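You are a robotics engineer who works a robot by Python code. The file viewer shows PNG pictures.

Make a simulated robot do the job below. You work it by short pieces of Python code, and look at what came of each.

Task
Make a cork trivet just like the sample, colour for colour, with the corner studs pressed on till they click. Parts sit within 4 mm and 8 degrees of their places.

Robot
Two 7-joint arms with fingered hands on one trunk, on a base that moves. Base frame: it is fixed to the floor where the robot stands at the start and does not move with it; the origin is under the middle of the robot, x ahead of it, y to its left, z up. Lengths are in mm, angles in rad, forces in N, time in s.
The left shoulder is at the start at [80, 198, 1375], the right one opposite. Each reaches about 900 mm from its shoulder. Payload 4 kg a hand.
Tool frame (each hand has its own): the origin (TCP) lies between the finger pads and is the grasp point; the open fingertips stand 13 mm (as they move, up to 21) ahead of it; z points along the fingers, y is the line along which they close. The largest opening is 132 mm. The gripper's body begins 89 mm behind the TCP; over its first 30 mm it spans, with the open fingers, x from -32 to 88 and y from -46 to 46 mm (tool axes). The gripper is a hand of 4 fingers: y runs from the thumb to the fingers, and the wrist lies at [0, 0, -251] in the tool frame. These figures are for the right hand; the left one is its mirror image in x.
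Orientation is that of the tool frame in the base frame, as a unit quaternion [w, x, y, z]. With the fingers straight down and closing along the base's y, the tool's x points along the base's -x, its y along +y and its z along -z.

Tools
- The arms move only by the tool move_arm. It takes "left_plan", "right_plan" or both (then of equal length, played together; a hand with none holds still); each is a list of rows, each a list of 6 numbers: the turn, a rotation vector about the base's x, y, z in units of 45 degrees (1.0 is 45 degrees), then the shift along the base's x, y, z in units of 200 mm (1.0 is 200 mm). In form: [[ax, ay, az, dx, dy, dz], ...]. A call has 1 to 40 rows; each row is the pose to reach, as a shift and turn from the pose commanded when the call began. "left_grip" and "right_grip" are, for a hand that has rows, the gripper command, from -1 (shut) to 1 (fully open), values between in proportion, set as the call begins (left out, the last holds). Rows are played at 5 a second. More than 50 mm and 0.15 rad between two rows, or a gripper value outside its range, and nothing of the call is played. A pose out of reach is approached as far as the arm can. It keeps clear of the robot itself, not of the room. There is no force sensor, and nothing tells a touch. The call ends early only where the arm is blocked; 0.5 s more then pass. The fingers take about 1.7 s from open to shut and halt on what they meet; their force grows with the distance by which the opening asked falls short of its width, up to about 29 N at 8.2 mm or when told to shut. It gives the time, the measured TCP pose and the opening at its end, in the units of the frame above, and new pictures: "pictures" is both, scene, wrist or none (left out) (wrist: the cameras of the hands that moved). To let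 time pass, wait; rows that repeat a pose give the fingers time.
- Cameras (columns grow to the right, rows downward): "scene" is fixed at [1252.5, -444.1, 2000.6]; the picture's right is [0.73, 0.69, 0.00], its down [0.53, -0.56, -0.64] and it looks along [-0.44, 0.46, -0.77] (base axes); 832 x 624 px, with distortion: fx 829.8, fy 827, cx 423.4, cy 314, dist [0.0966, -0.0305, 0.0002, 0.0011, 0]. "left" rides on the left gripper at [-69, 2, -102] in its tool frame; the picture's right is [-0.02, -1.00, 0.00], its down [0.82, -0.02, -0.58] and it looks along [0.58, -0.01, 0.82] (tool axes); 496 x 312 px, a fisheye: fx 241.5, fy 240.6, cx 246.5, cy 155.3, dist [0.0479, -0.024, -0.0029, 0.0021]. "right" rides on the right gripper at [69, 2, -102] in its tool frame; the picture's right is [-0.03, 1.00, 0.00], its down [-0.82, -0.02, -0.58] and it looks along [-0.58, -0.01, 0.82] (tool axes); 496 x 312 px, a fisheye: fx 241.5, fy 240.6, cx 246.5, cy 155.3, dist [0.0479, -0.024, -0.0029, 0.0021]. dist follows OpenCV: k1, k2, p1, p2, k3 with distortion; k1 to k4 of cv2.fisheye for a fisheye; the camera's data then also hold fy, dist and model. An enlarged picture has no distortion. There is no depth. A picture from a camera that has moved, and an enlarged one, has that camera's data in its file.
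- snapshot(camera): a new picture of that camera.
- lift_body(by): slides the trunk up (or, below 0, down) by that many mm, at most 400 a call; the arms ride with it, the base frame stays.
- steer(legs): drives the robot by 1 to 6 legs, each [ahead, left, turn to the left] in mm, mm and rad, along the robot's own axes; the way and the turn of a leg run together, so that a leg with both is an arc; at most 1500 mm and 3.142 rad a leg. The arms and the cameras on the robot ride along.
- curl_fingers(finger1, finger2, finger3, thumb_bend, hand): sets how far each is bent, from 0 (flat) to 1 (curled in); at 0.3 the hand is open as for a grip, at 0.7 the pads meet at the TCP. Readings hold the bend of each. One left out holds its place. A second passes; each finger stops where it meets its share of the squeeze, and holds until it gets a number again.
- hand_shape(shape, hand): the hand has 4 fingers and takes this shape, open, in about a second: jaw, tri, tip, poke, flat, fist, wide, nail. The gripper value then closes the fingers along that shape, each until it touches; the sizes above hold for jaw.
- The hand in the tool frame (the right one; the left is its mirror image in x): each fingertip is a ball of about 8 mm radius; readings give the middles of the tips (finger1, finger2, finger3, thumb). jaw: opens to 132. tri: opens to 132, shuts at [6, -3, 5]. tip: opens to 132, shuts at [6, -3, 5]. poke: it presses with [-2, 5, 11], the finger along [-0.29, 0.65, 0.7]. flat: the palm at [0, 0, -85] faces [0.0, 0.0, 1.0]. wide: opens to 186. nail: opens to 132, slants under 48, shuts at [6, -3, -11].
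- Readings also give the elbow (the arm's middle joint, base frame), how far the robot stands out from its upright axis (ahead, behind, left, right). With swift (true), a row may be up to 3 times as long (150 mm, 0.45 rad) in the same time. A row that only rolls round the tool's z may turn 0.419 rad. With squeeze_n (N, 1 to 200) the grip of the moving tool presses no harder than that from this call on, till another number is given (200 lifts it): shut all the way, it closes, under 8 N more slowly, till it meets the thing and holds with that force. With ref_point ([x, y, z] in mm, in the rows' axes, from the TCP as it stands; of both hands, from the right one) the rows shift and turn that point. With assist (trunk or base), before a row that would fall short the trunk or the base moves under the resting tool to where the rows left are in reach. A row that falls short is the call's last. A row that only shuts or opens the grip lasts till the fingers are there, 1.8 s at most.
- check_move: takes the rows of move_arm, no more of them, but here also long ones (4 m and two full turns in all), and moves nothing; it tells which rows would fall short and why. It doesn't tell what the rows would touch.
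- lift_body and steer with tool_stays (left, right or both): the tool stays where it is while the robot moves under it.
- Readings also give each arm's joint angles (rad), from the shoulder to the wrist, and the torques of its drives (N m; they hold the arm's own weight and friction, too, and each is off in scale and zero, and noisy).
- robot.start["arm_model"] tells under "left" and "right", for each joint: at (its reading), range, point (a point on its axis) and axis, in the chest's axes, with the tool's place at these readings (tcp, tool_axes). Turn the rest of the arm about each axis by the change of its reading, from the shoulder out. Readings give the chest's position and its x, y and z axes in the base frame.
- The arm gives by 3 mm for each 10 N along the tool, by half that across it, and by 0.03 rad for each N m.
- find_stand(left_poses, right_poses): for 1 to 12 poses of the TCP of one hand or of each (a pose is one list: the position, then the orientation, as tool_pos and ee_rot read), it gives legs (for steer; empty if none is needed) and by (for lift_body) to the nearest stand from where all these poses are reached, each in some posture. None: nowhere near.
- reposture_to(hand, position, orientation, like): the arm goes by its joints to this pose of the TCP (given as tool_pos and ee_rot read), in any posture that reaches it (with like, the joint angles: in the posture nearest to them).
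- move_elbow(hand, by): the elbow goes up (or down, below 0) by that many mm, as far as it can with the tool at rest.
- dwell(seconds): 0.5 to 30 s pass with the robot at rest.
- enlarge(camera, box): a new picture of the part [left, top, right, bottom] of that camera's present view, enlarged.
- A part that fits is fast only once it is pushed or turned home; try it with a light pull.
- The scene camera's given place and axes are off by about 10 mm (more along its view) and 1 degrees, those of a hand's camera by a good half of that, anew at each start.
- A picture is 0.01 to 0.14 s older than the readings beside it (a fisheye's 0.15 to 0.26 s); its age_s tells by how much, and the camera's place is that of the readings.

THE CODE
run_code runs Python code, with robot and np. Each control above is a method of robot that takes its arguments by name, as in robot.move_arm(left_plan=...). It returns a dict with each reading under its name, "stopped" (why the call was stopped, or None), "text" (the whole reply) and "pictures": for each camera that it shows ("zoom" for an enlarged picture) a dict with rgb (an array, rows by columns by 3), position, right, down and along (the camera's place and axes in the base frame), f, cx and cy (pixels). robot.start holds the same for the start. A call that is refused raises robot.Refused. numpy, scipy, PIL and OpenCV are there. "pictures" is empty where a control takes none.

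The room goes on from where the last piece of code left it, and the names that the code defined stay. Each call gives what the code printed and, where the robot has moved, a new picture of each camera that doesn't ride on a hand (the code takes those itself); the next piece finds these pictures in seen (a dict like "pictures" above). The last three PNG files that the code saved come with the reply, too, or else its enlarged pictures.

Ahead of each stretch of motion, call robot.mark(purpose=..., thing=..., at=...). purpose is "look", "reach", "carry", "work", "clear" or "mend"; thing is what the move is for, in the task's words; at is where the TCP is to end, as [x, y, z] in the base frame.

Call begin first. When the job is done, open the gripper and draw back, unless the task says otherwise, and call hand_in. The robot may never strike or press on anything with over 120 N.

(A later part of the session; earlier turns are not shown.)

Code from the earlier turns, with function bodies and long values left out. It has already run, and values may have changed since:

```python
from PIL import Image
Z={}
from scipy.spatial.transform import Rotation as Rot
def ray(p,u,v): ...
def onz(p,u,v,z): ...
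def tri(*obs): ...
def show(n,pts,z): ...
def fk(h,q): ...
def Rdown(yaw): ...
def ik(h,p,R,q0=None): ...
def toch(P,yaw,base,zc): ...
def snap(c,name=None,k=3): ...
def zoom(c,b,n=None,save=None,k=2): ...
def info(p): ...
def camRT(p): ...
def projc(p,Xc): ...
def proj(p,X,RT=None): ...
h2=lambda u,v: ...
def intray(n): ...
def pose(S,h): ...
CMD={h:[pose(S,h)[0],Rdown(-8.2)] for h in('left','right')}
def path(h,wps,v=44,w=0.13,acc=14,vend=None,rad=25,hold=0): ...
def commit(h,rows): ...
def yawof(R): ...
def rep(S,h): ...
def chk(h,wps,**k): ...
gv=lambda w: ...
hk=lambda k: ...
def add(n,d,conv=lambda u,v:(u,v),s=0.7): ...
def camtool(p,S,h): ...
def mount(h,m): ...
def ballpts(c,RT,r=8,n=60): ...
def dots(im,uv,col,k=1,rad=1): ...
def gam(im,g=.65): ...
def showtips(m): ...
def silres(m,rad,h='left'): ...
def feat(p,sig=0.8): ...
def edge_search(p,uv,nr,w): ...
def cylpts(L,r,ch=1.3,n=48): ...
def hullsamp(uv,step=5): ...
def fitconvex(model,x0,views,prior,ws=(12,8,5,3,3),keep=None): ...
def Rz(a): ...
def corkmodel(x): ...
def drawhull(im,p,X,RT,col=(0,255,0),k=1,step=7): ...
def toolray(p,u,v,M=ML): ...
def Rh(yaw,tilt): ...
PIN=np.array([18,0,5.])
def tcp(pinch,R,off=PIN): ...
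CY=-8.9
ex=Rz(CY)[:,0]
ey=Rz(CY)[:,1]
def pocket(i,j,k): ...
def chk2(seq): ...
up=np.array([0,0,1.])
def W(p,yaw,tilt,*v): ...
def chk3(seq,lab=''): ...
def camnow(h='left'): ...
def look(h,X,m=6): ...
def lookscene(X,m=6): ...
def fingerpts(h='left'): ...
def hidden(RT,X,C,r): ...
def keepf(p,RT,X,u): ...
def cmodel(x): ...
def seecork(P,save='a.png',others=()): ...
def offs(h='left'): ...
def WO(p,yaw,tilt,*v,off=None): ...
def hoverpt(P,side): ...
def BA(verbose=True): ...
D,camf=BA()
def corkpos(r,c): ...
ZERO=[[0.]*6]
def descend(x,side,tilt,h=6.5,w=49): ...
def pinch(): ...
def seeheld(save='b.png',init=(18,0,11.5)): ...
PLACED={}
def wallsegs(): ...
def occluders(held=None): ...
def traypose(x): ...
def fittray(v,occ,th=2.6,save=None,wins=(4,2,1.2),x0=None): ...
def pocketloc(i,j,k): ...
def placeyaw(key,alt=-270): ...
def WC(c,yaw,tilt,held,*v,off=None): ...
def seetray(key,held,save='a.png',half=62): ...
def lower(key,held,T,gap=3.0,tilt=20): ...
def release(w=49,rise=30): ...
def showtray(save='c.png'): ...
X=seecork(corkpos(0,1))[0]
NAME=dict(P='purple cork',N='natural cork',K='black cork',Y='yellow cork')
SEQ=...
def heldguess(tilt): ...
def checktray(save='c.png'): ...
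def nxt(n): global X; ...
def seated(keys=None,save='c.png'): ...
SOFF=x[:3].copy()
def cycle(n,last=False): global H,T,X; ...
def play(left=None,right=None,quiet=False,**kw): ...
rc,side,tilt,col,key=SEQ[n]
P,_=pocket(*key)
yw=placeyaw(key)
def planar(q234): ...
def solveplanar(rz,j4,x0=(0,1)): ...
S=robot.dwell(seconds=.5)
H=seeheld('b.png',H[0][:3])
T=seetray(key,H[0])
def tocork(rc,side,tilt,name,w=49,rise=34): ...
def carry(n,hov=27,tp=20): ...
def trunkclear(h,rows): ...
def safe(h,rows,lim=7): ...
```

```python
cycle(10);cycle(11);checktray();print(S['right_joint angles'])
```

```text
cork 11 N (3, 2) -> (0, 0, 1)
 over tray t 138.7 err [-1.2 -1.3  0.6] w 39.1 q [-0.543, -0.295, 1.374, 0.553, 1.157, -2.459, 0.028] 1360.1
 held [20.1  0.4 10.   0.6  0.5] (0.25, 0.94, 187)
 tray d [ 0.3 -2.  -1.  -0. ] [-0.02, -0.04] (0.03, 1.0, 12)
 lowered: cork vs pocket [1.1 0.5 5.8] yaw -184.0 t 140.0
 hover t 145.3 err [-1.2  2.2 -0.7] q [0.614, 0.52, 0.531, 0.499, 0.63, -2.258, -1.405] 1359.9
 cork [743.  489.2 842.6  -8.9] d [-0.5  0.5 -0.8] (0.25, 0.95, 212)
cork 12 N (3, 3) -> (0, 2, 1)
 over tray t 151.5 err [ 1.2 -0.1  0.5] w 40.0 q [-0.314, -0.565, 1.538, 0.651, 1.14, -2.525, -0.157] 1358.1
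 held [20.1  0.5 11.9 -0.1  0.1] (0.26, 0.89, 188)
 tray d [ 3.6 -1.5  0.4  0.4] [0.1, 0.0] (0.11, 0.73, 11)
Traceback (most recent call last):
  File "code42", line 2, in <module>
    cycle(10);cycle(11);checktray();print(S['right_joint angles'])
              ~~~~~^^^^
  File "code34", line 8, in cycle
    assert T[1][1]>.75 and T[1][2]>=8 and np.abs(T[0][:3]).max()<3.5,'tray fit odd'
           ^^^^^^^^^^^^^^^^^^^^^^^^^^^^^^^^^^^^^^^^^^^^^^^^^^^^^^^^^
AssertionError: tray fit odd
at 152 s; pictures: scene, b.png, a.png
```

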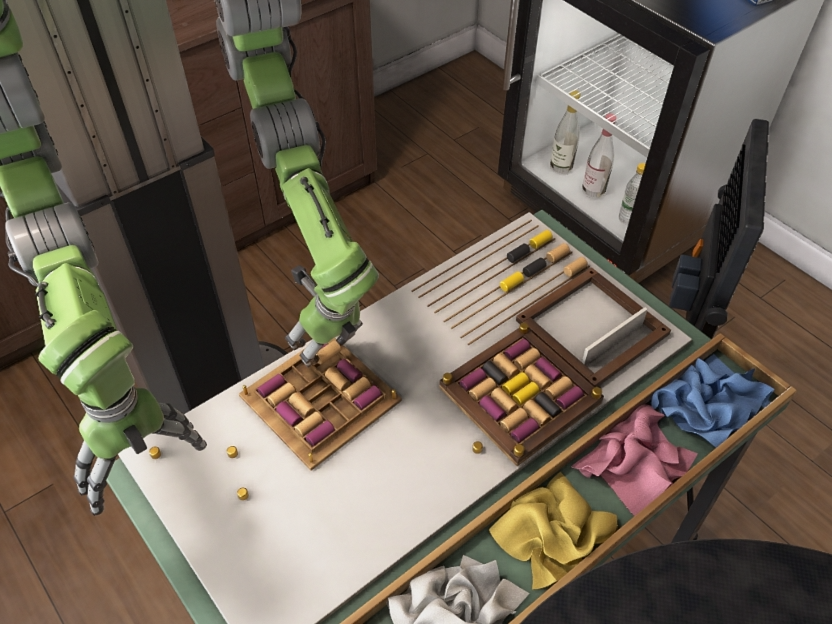

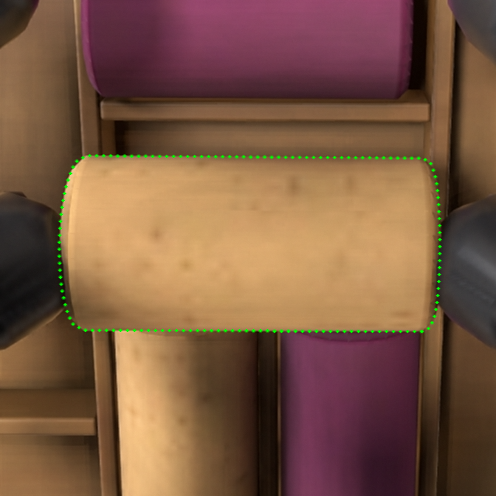

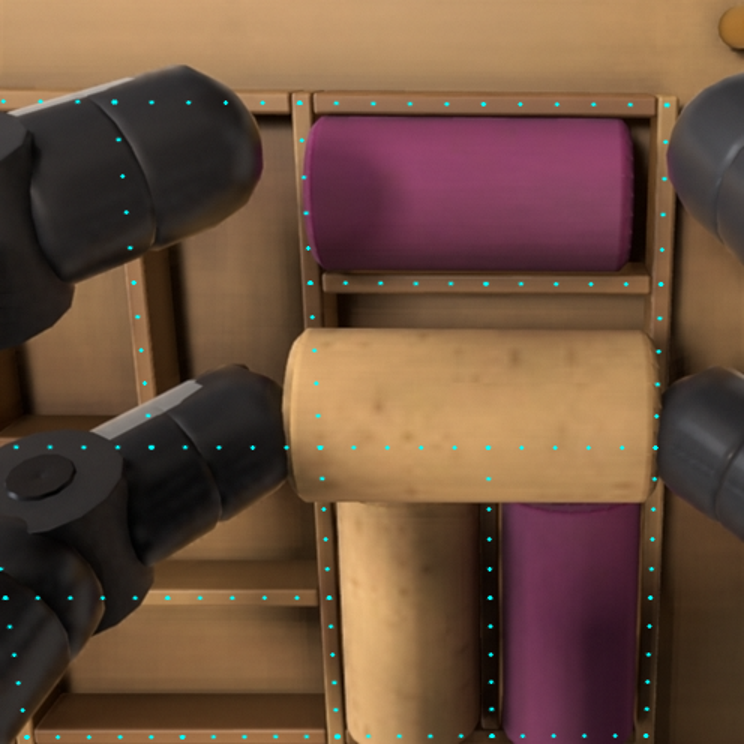

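```python
key=SEQ[11][4]
def relpocket(key,T):
    R,c=traypose(T);p,Rr=pose(S,'left');return Rr.T@(c+R@pocketloc(*key)-p)
print(relpocket(key,T[0]))
for i in range(2):
    S=robot.dwell(seconds=.5);T=seetray(key,H[0],half=80);print(S['time'],'rel',relpocket(key,T[0]),'err',-offs(),S['chest position'])
```

```text
[30.5  0.5 36.1]
 tray d [ 2.5 -1.6  0.4  0.2] [0.57, -0.04] (0.12, 1.0, 16)
152.0 rel [29.8  0.7 35.6] err [0.9 0.  0.1] [203.6, 49.1, 1358.1]
 tray d [ 2.7 -1.7  0.3  0.2] [0.49, -0.1] (0.1, 0.93, 15)
152.5 rel [30.1  1.  35.5] err [0.8 0.1 0. ] [203.7, 49.1, 1358.1]
at 153 s; pictures: scene, a.png
```

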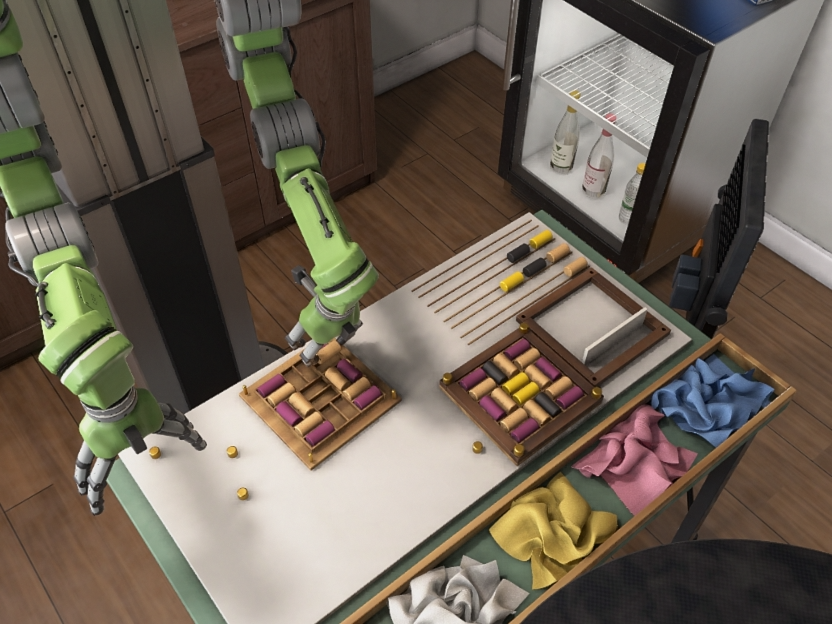

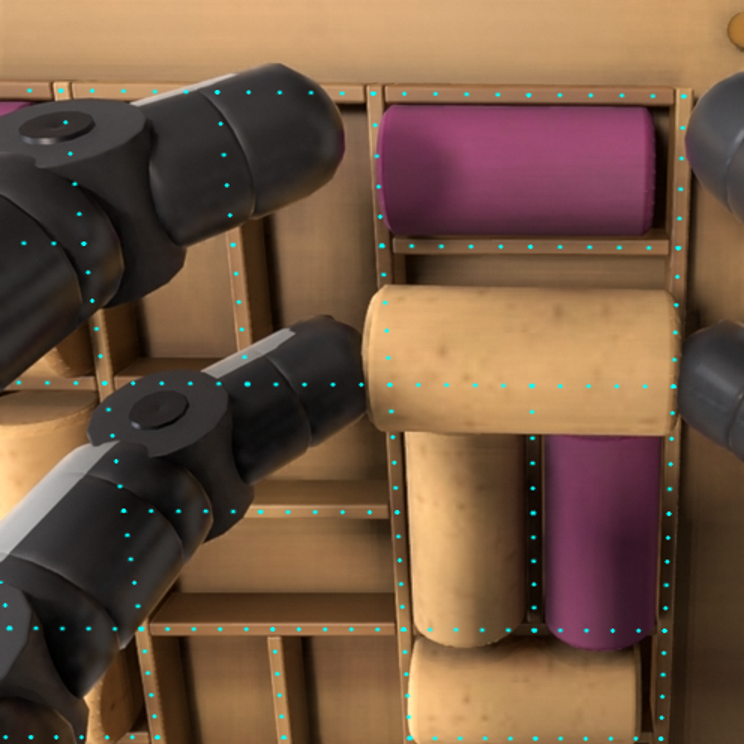

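```python
hh=(CMD['left'][1]@(PIN-H[0][:3]))[2]
lower(key,H[0],T[0],gap=float(np.clip(9.3-hh,2.3,4.5)));PLACED[key]='N'
nxt(12);v=checktray();x,q=fittray(v,occluders());print(x,q,SOFF,S['right_joint angles'])
```

```text
lowered: cork vs pocket [-1.9  1.5  0.6] yaw -184.3 t 153.8
 hover t 158.7 err [-0.5  1.  -1.1] q [0.778, -0.044, 0.941, 0.82, 0.735, -2.323, -1.534] 1359.2
 cork [651.8 503.2 842.4  -8.8] d [ 1.1  0.  -1. ] (0.23, 0.94, 212)
[ 0.7 -1.   2.4 -0.   0.  -0. ] (0.05, 0.96, 48) [ 0.3 -0.6  2. ] [0.194, -0.501, 1.552, 0.948, 2.023, 2.663, 0.26]
at 159 s; pictures: scene, b.png, c.png
```

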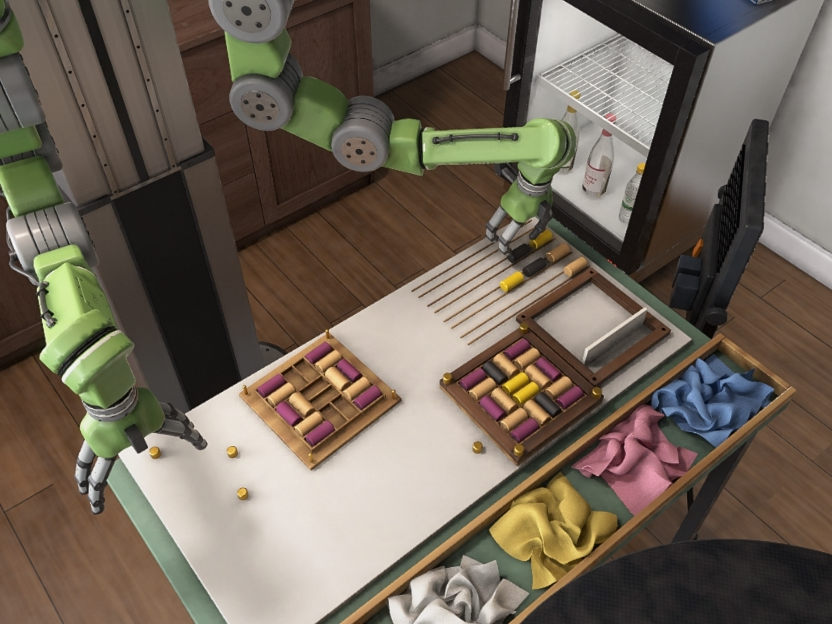

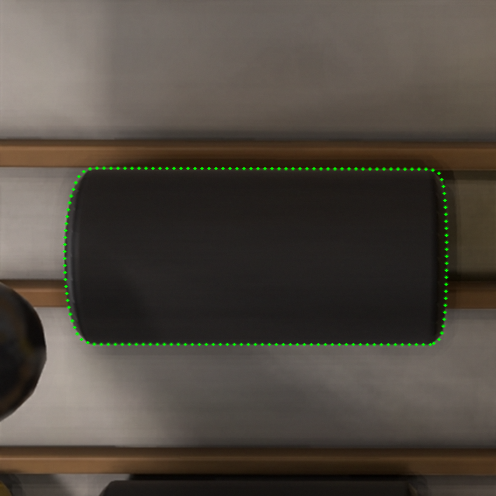

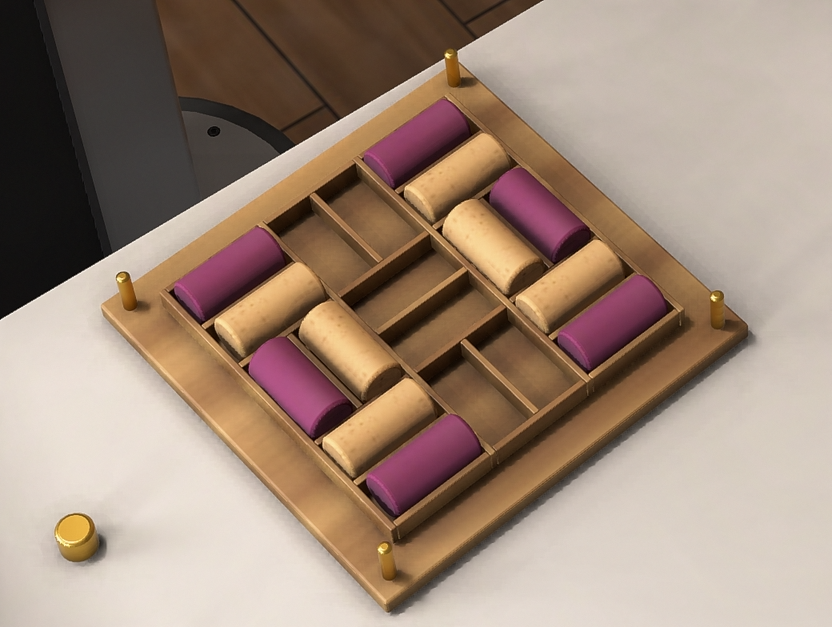

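```python
def carry(n,hov=27,tp=20):
    rc,side,tilt,col,key=SEQ[n];h=heldguess(tilt);P,_=pocket(*key);yw=placeyaw(key);p0,R0=CMD['left'];pc=pinch()
    fr=np.clip((260-pc[1])/(P[1]-pc[1]),.25,.6);last=None
    for bow,tv in((675,8),(690,6),(700,4)):
        wp=[(p0+up*36-ey*side*4,R0,22),WC((max(bow,pc[0]+(P[0]-pc[0])*fr),pc[1]+(P[1]-pc[1])*fr,893),CY-180+(yw-CY+180)*fr,tv,h),WC(P+up*(hov+18),yw,tp-1,h),WC(P+up*hov,yw,tp,h,10)]
        try: rows=safe('left',ZERO+path('left',wp,hold=4,rad=30,acc=12));break
        except RuntimeError as e: last=e
    else: raise last
    robot.mark(purpose='carry',thing=NAME[col],at=WC(P+3*up,yw,tp,h)[0].tolist())
    play(rows,left_grip=gv(40),quiet=True);print(' over tray t',S['time'],'err',-offs(),'w',S['left_width'],'q',S['left_joint angles'],S['chest position'][2])
    return h
def cycle(n,last=False):
    global X,H,T
    rc,side,tilt,col,key=SEQ[n];print('cork',n+1,col,rc,'->',key)
    descend(X,side,tilt,h=6.2,w=49 if side else 52);h=carry(n)
    H=seeheld('b.png',h[:3]);T=seetray(key,H[0],half=75)
    assert H[1][1]>.7 and abs(H[0][1])<1.5 and np.abs(H[0][:3]-h[:3]).max()<3,'held cork odd'
    assert T[1][1]>.75 and T[1][2]>=8 and np.abs(T[0][:3]).max()<4,'tray fit odd'
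    hh=(CMD['left'][1]@(PIN-H[0][:3]))[2]
    lower(key,H[0],T[0],gap=float(np.clip(9.3-hh,2.3,4.5)));PLACED[key]=col
    nxt(n+1)
OFF=np.array([1.2,-1.2,0.])
cycle(12);cycle(13);checktray()
```

```text
cork 13 K (1, 3) -> (0, 1, -1)
 over tray t 165.9 err [-0.7  1.1  0.2] w 41.2 q [-0.731, -0.476, 1.34, 0.836, 0.745, -2.522, -1.41] 1358.8
 held [19.1  0.1 12.7  0.9 -0.1] (0.26, 0.91, 192)
 tray d [ 0.8 -1.1 -0.2 -0. ] [0.1, 0.09] (0.12, 0.81, 16)
 lowered: cork vs pocket [-0.1  0.1  1.5] yaw -274.6 t 167.2
 hover t 172.7 err [-1.1  0.1 -0.4] q [0.744, 0.492, 0.651, 0.374, 0.545, -2.164, -1.587] 1357.2
 cork [706.7 556.3 843.3  -9. ] d [-0.  -0.9 -0.1] (0.25, 0.91, 204)
cork 14 N (2, 4) -> (0, 1, 1)
 over tray t 179.7 err [-0.2  0.3  0.1] w 39.3 q [-0.686, -0.562, 1.377, 0.894, 0.724, -2.512, -1.464] 1358.2
 held [20.   0.4 12.1  1.2 -1.3] (0.21, 0.9, 178)
 tray d [1.3 0.4 0.3 0.1] [0.2, 0.07] (0.12, 0.92, 12)
 lowered: cork vs pocket [-1.1 -1.3  2.9] yaw -275.8 t 181.0
 hover t 186.4 err [-0.   0.6 -1.1] q [0.731, 0.586, 0.569, 0.342, 0.545, -1.988, -1.663] 1357.5
 cork [753.1 548.9 842.5  -9.3] d [ 0.  -1.1 -0.9] (0.25, 0.97, 215)
at 186 s; pictures: scene, a.png, b.png, c.png
```

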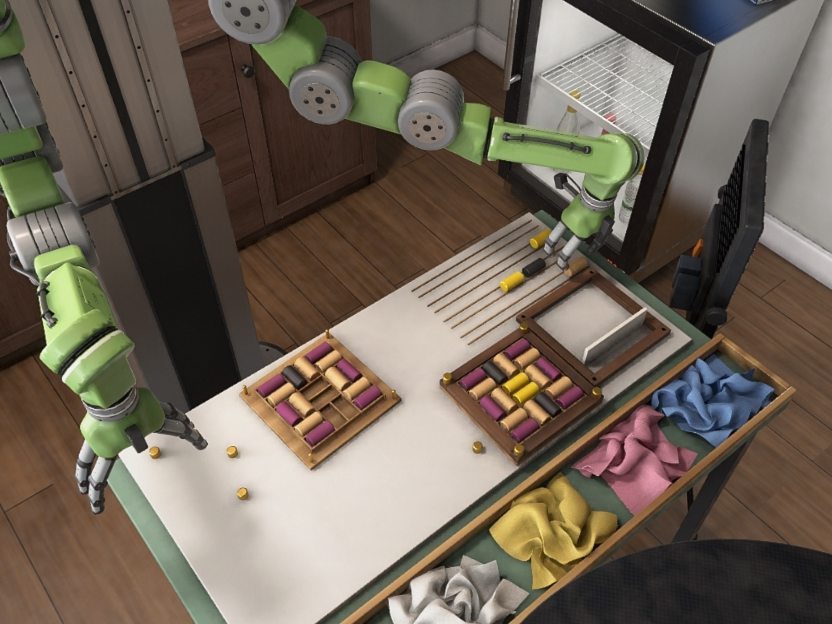

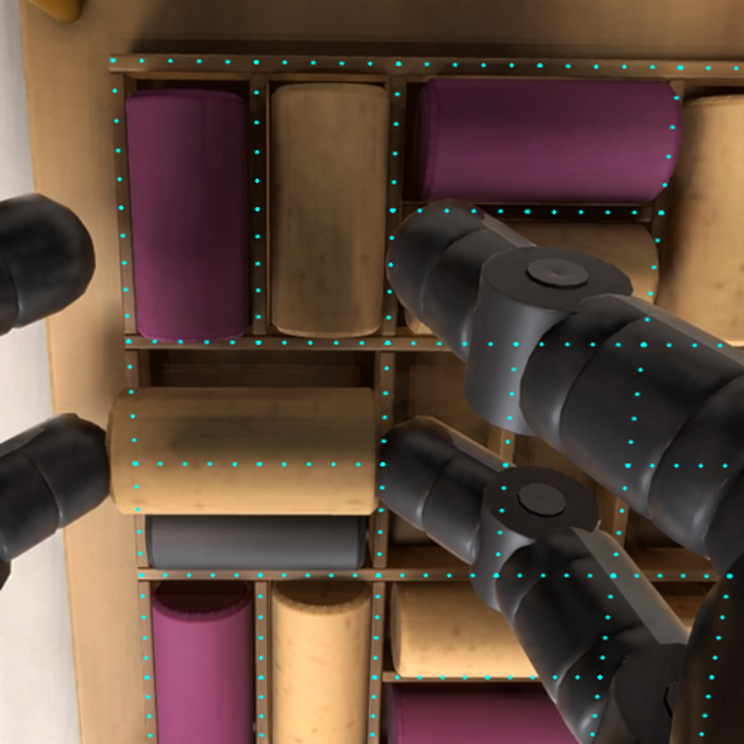

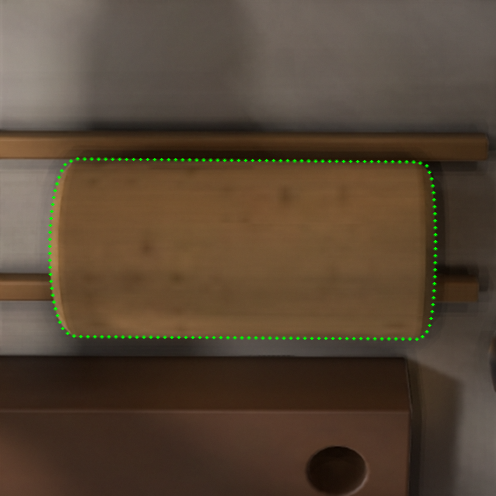

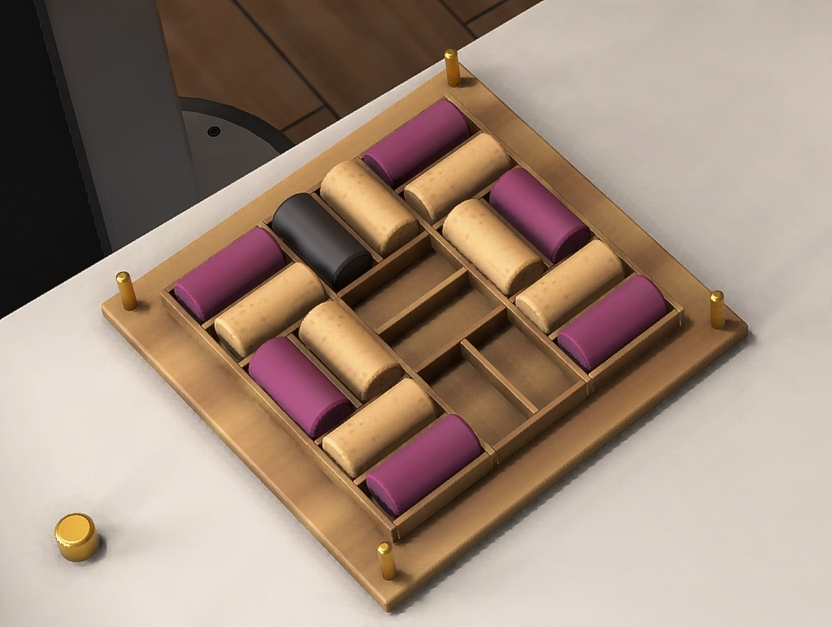

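```python
FH=np.array([D['P'][k] for k in('h00','h10','h11','h01')])
Z['fr1'],RTfr1=look('left',FH,25)
cycle(14);cycle(15);checktray()
```

```text
cork 15 N (3, 4) -> (2, 1, -1)
 over tray t 193.2 err [-0.8  1.1 -2.3] w 40.2 q [-0.574, -0.073, 1.1, 0.66, 0.627, -2.407, -1.649] 1356.8
 held [19.2 -0.  12.2  1.1 -0.8] (0.25, 0.93, 192)
 tray d [ 1.9 -0.  -2.6 -0.2] [0.05, -0.03] (0.06, 1.0, 12)
 lowered: cork vs pocket [-0.9 -0.6  3.7] yaw -275.3 t 194.3
 hover t 199.8 err [-0.4  1.6  1.4] q [0.698, 0.066, 1.03, 0.534, 0.656, -2.187, -1.527] 1356.4
 cork [696.6 494.4 843.   -8.9] d [-0.5 -1.5 -0.4] (0.16, 0.91, 190)
cork 16 K (2, 3) -> (2, 1, 1)
 over tray t 206.8 err [0.2 1.7 0.2] w 39.2 q [-0.527, -0.152, 1.162, 0.679, 0.602, -2.384, -1.716] 1355.8
 held [19.6 -0.  10.3  0.7 -0.3] (0.24, 0.93, 196)
 tray d [1.7 1.1 0.8 0.2] [1.2, -0.07] (0.1, 1.0, 13)
 lowered: cork vs pocket [-0.6 -1.   4.9] yaw -274.5 t 208.1
 hover t 213.5 err [-1.9 -0.5 -1.3] q [0.862, 0.154, 0.922, 0.55, 0.625, -2.161, -1.705] 1356.4
 cork [660.5 563.7 843.   -8.8] d [ 0.1 -0.7 -0.4] (0.25, 0.93, 214)
at 214 s; pictures: scene, a.png, b.png, c.png
```

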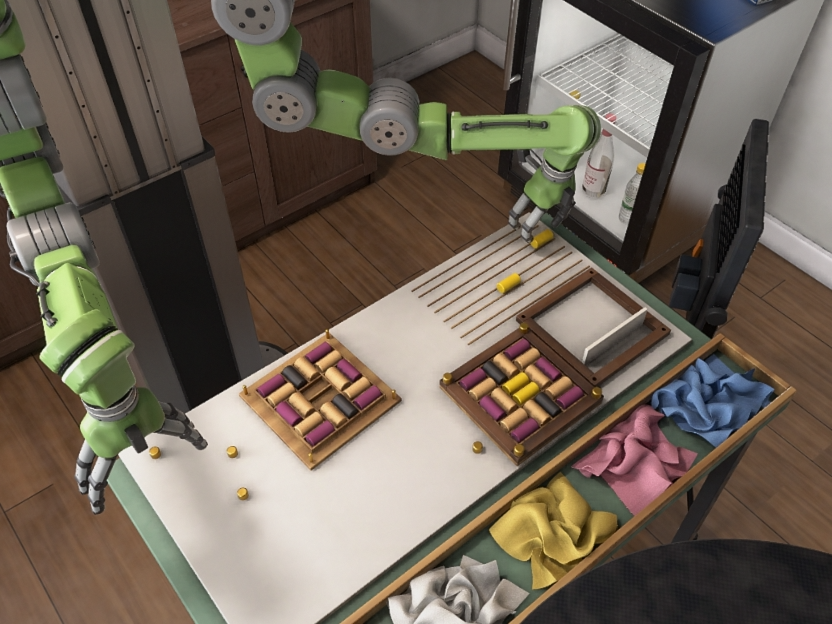

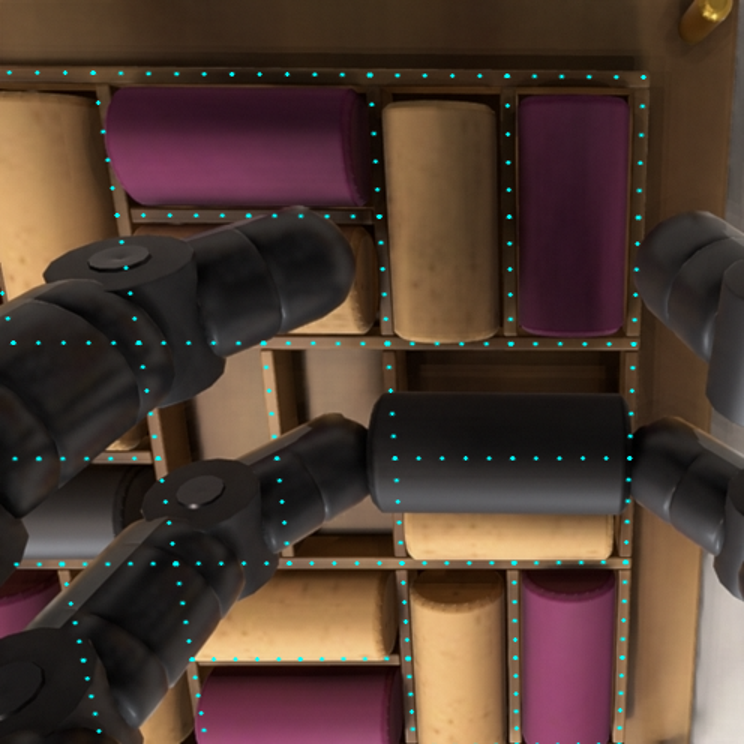

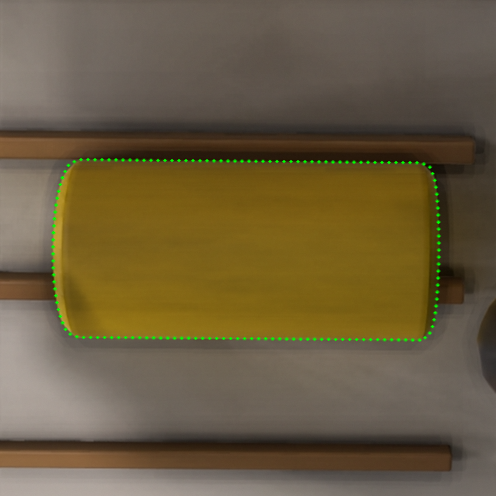

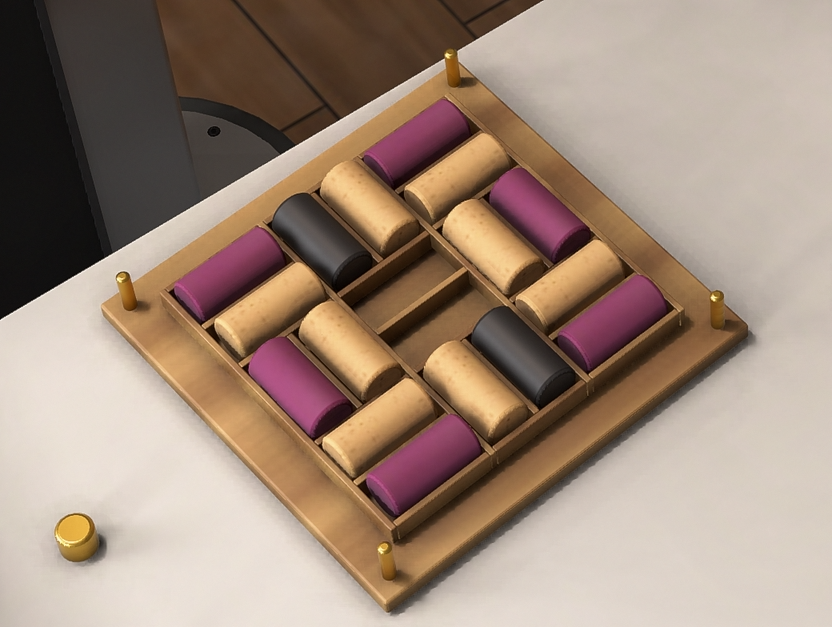

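```python
def yellow(n):
    global X,H,T
    rc,side,tilt,col,key=SEQ[n];print('cork',n+1,col,rc,'->',key)
    descend(X,side,tilt,h=6.7,w=52);h=carry(n,tp=20)
    H=seeheld('b.png',h[:3]);T=seetray(key,H[0],half=80);return key
key=yellow(16)
```

```text
cork 17 Y (1, 4) -> (1, 1, -1)
 over tray t 221.0 err [-1.2  0.8 -1.9] w 40.6 q [-0.405, -0.314, 1.412, 0.51, 1.121, -2.464, -0.112] 1359.4
 held [19.  -0.  12.8 -0.7  1.2] (0.25, 0.92, 179)
 tray d [ 1.2 -1.2 -0.4 -0. ] [-0.0, 0.3] (0.08, 0.81, 21)
at 221 s; pictures: scene, b.png, a.png
```

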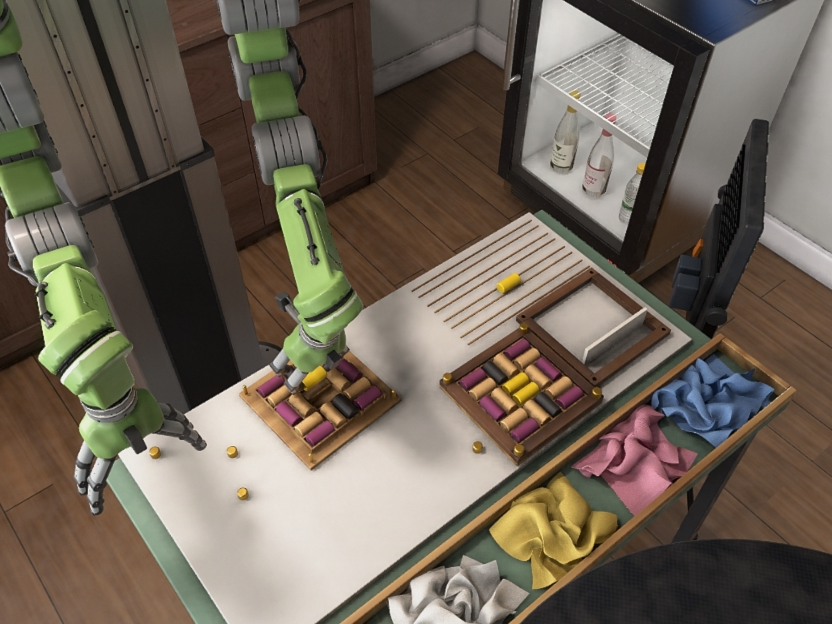

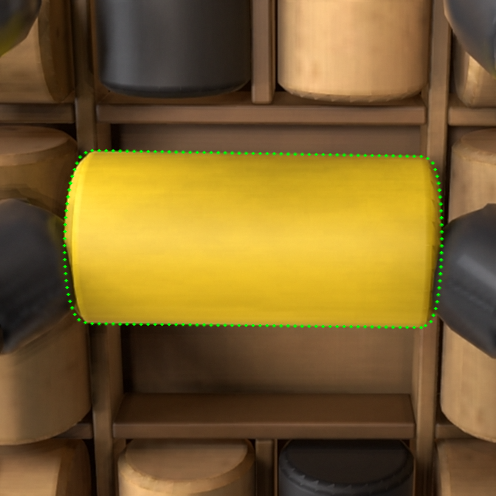

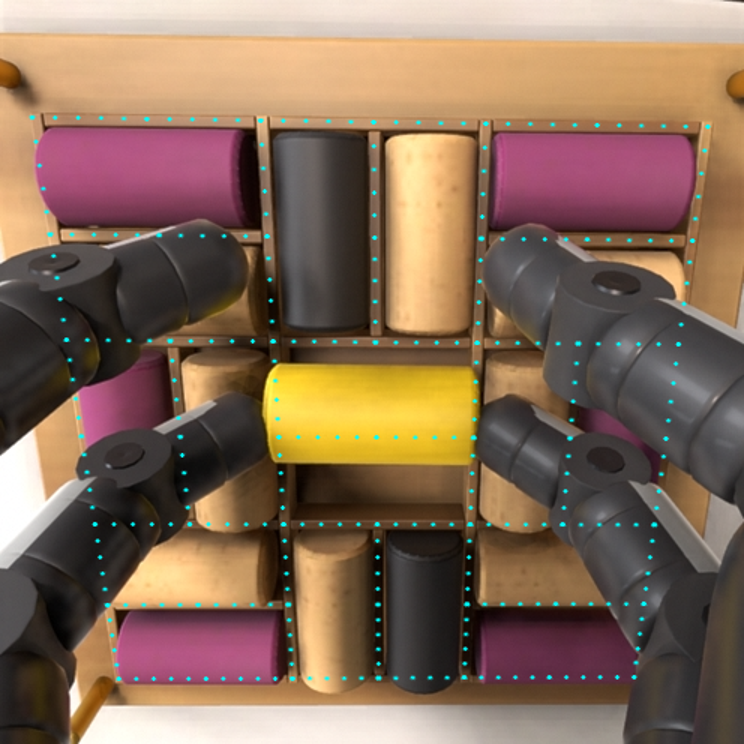

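```python
def lowery(key):
    hh=(CMD['left'][1]@(PIN-H[0][:3]))[2];print('h',hh)
    lower(key,H[0],T[0],gap=17.8-hh);PLACED[key]='Y'
    play(ZERO,left_grip=gv(47.5),quiet=True)
lowery(key)
rc,side,tilt,col,key=SEQ[17]
# keep the small opening while rising; it widens on the final approach
tocork(rc,side,tilt,NAME[col],w=52);X=seecork(corkpos(*rc),'b.png')[0];checktray()
```

```text
h 7.648817314045311
 lowered: cork vs pocket [-0.9  0.1 10.9] yaw -183.3 t 221.9
 hover t 227.6 err [-3.1  1.3 -2.2] q [0.599, -0.099, 1.016, 0.798, 0.777, -2.349, -1.328] 1357.3
 cork [684.3 434.3 843.7  -9.5] d [-3.2 -0.4  0.3] (0.49, 0.78, 79)
at 228 s; pictures: scene, b.png, c.png
```

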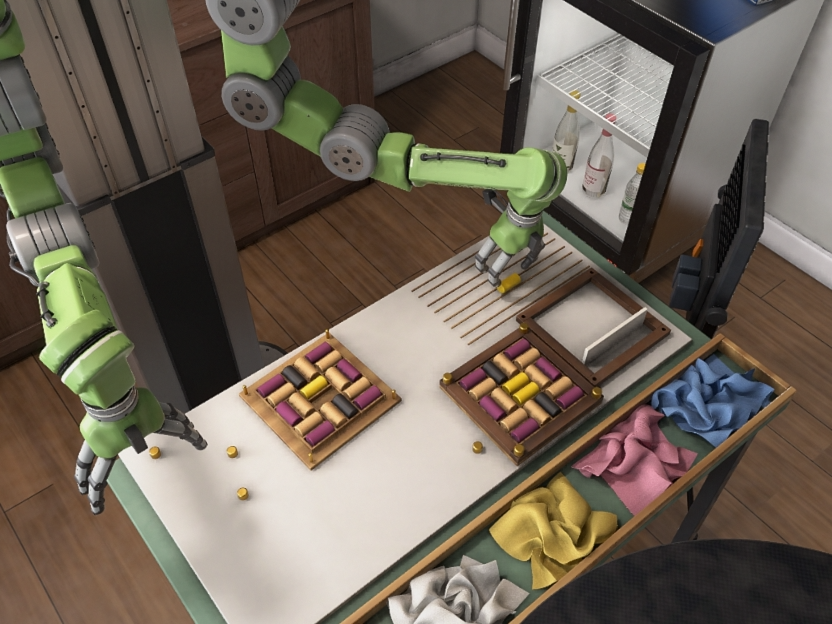

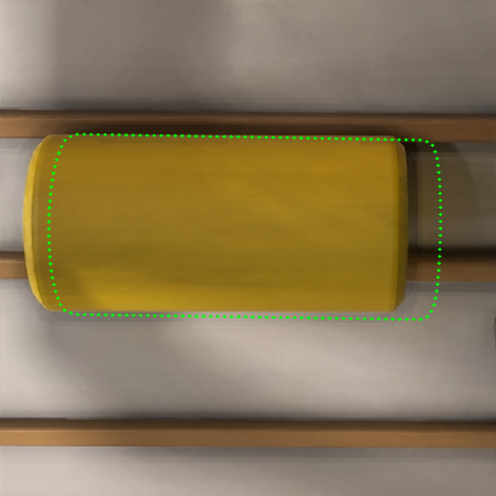

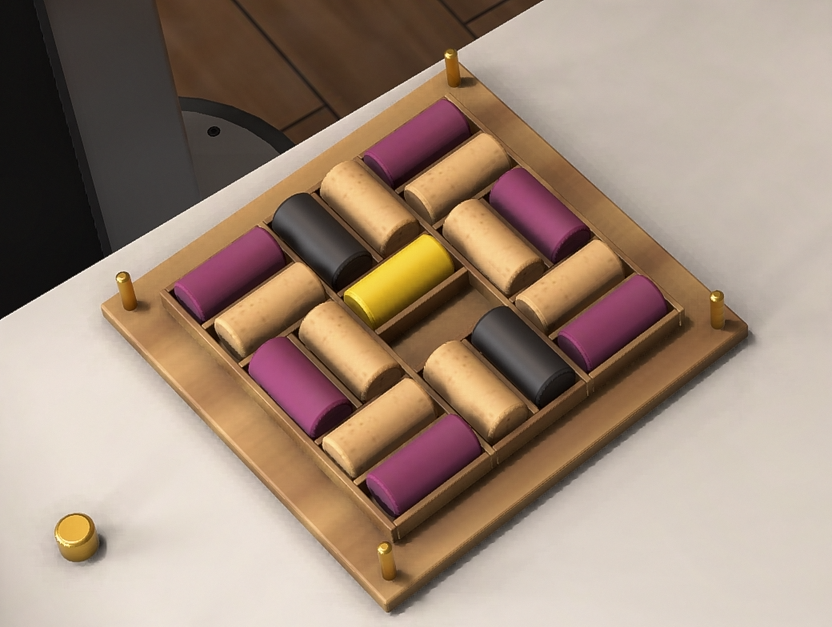

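```python
X=seecork(corkpos(2,2)-ey*4-ex*2,'c.png')[0]
assert abs(X[2]-843)<3
Z['fr2'],RTfr2=look('left',FH,25)
key=yellow(17)
```

```text
cork [684.5 430.8 841.2  -8.7] d [-0.5 -0.3 -2.2] (0.24, 0.94, 213)
cork 18 Y (2, 2) -> (1, 1, 1)
 over tray t 233.5 err [-1.6  0.9 -0.2] w 40.9 q [-0.38, -0.192, 1.386, 0.394, 1.093, -2.438, -0.164] 1357.0
 held [18.8 -0.  12.9  0.9 -0.1] (0.25, 0.89, 190)
 tray d [ 1.  -0.5 -0.1  0.2] [-0.02, 0.01] (0.07, 0.85, 20)
at 234 s; pictures: scene, c.png, b.png, a.png
```

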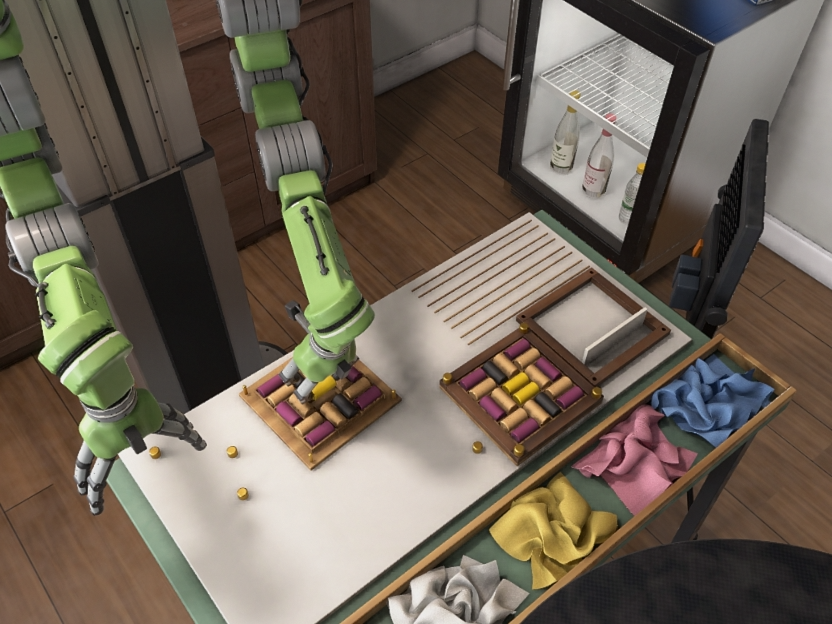

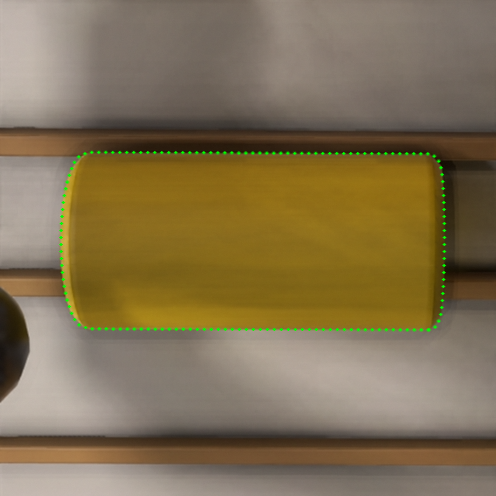

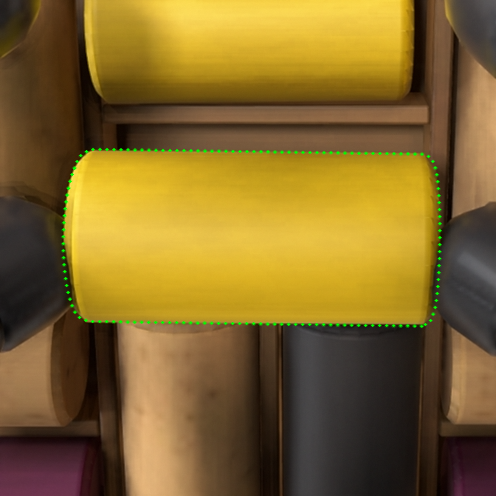

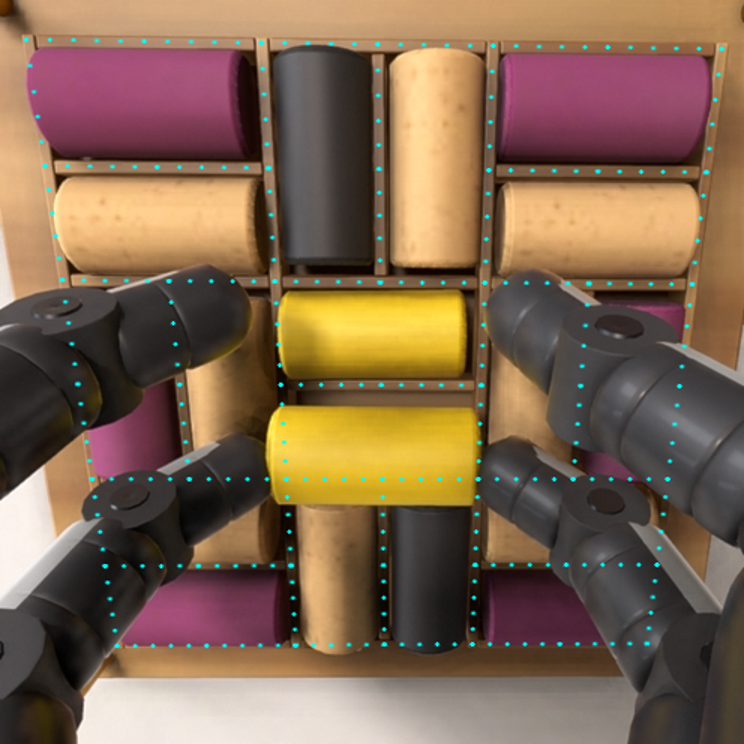

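```python
lowery(key)
Image.fromarray(np.hstack([Z['fr1']['rgb'],Z['fr2']['rgb']])).resize((1984,992),Image.BICUBIC).save('a.png')
zoom('scene',[505,258,685,393],'sframe','b.png',2)
zoom('scene',[485,420,555,472],'scorner','c.png',1)
```

```text
h 7.7068747323269795
 lowered: cork vs pocket [ 1.  -0.7 10.2] yaw -184.4 t 234.6
at 236 s; pictures: scene, a.png, b.png, c.png
```

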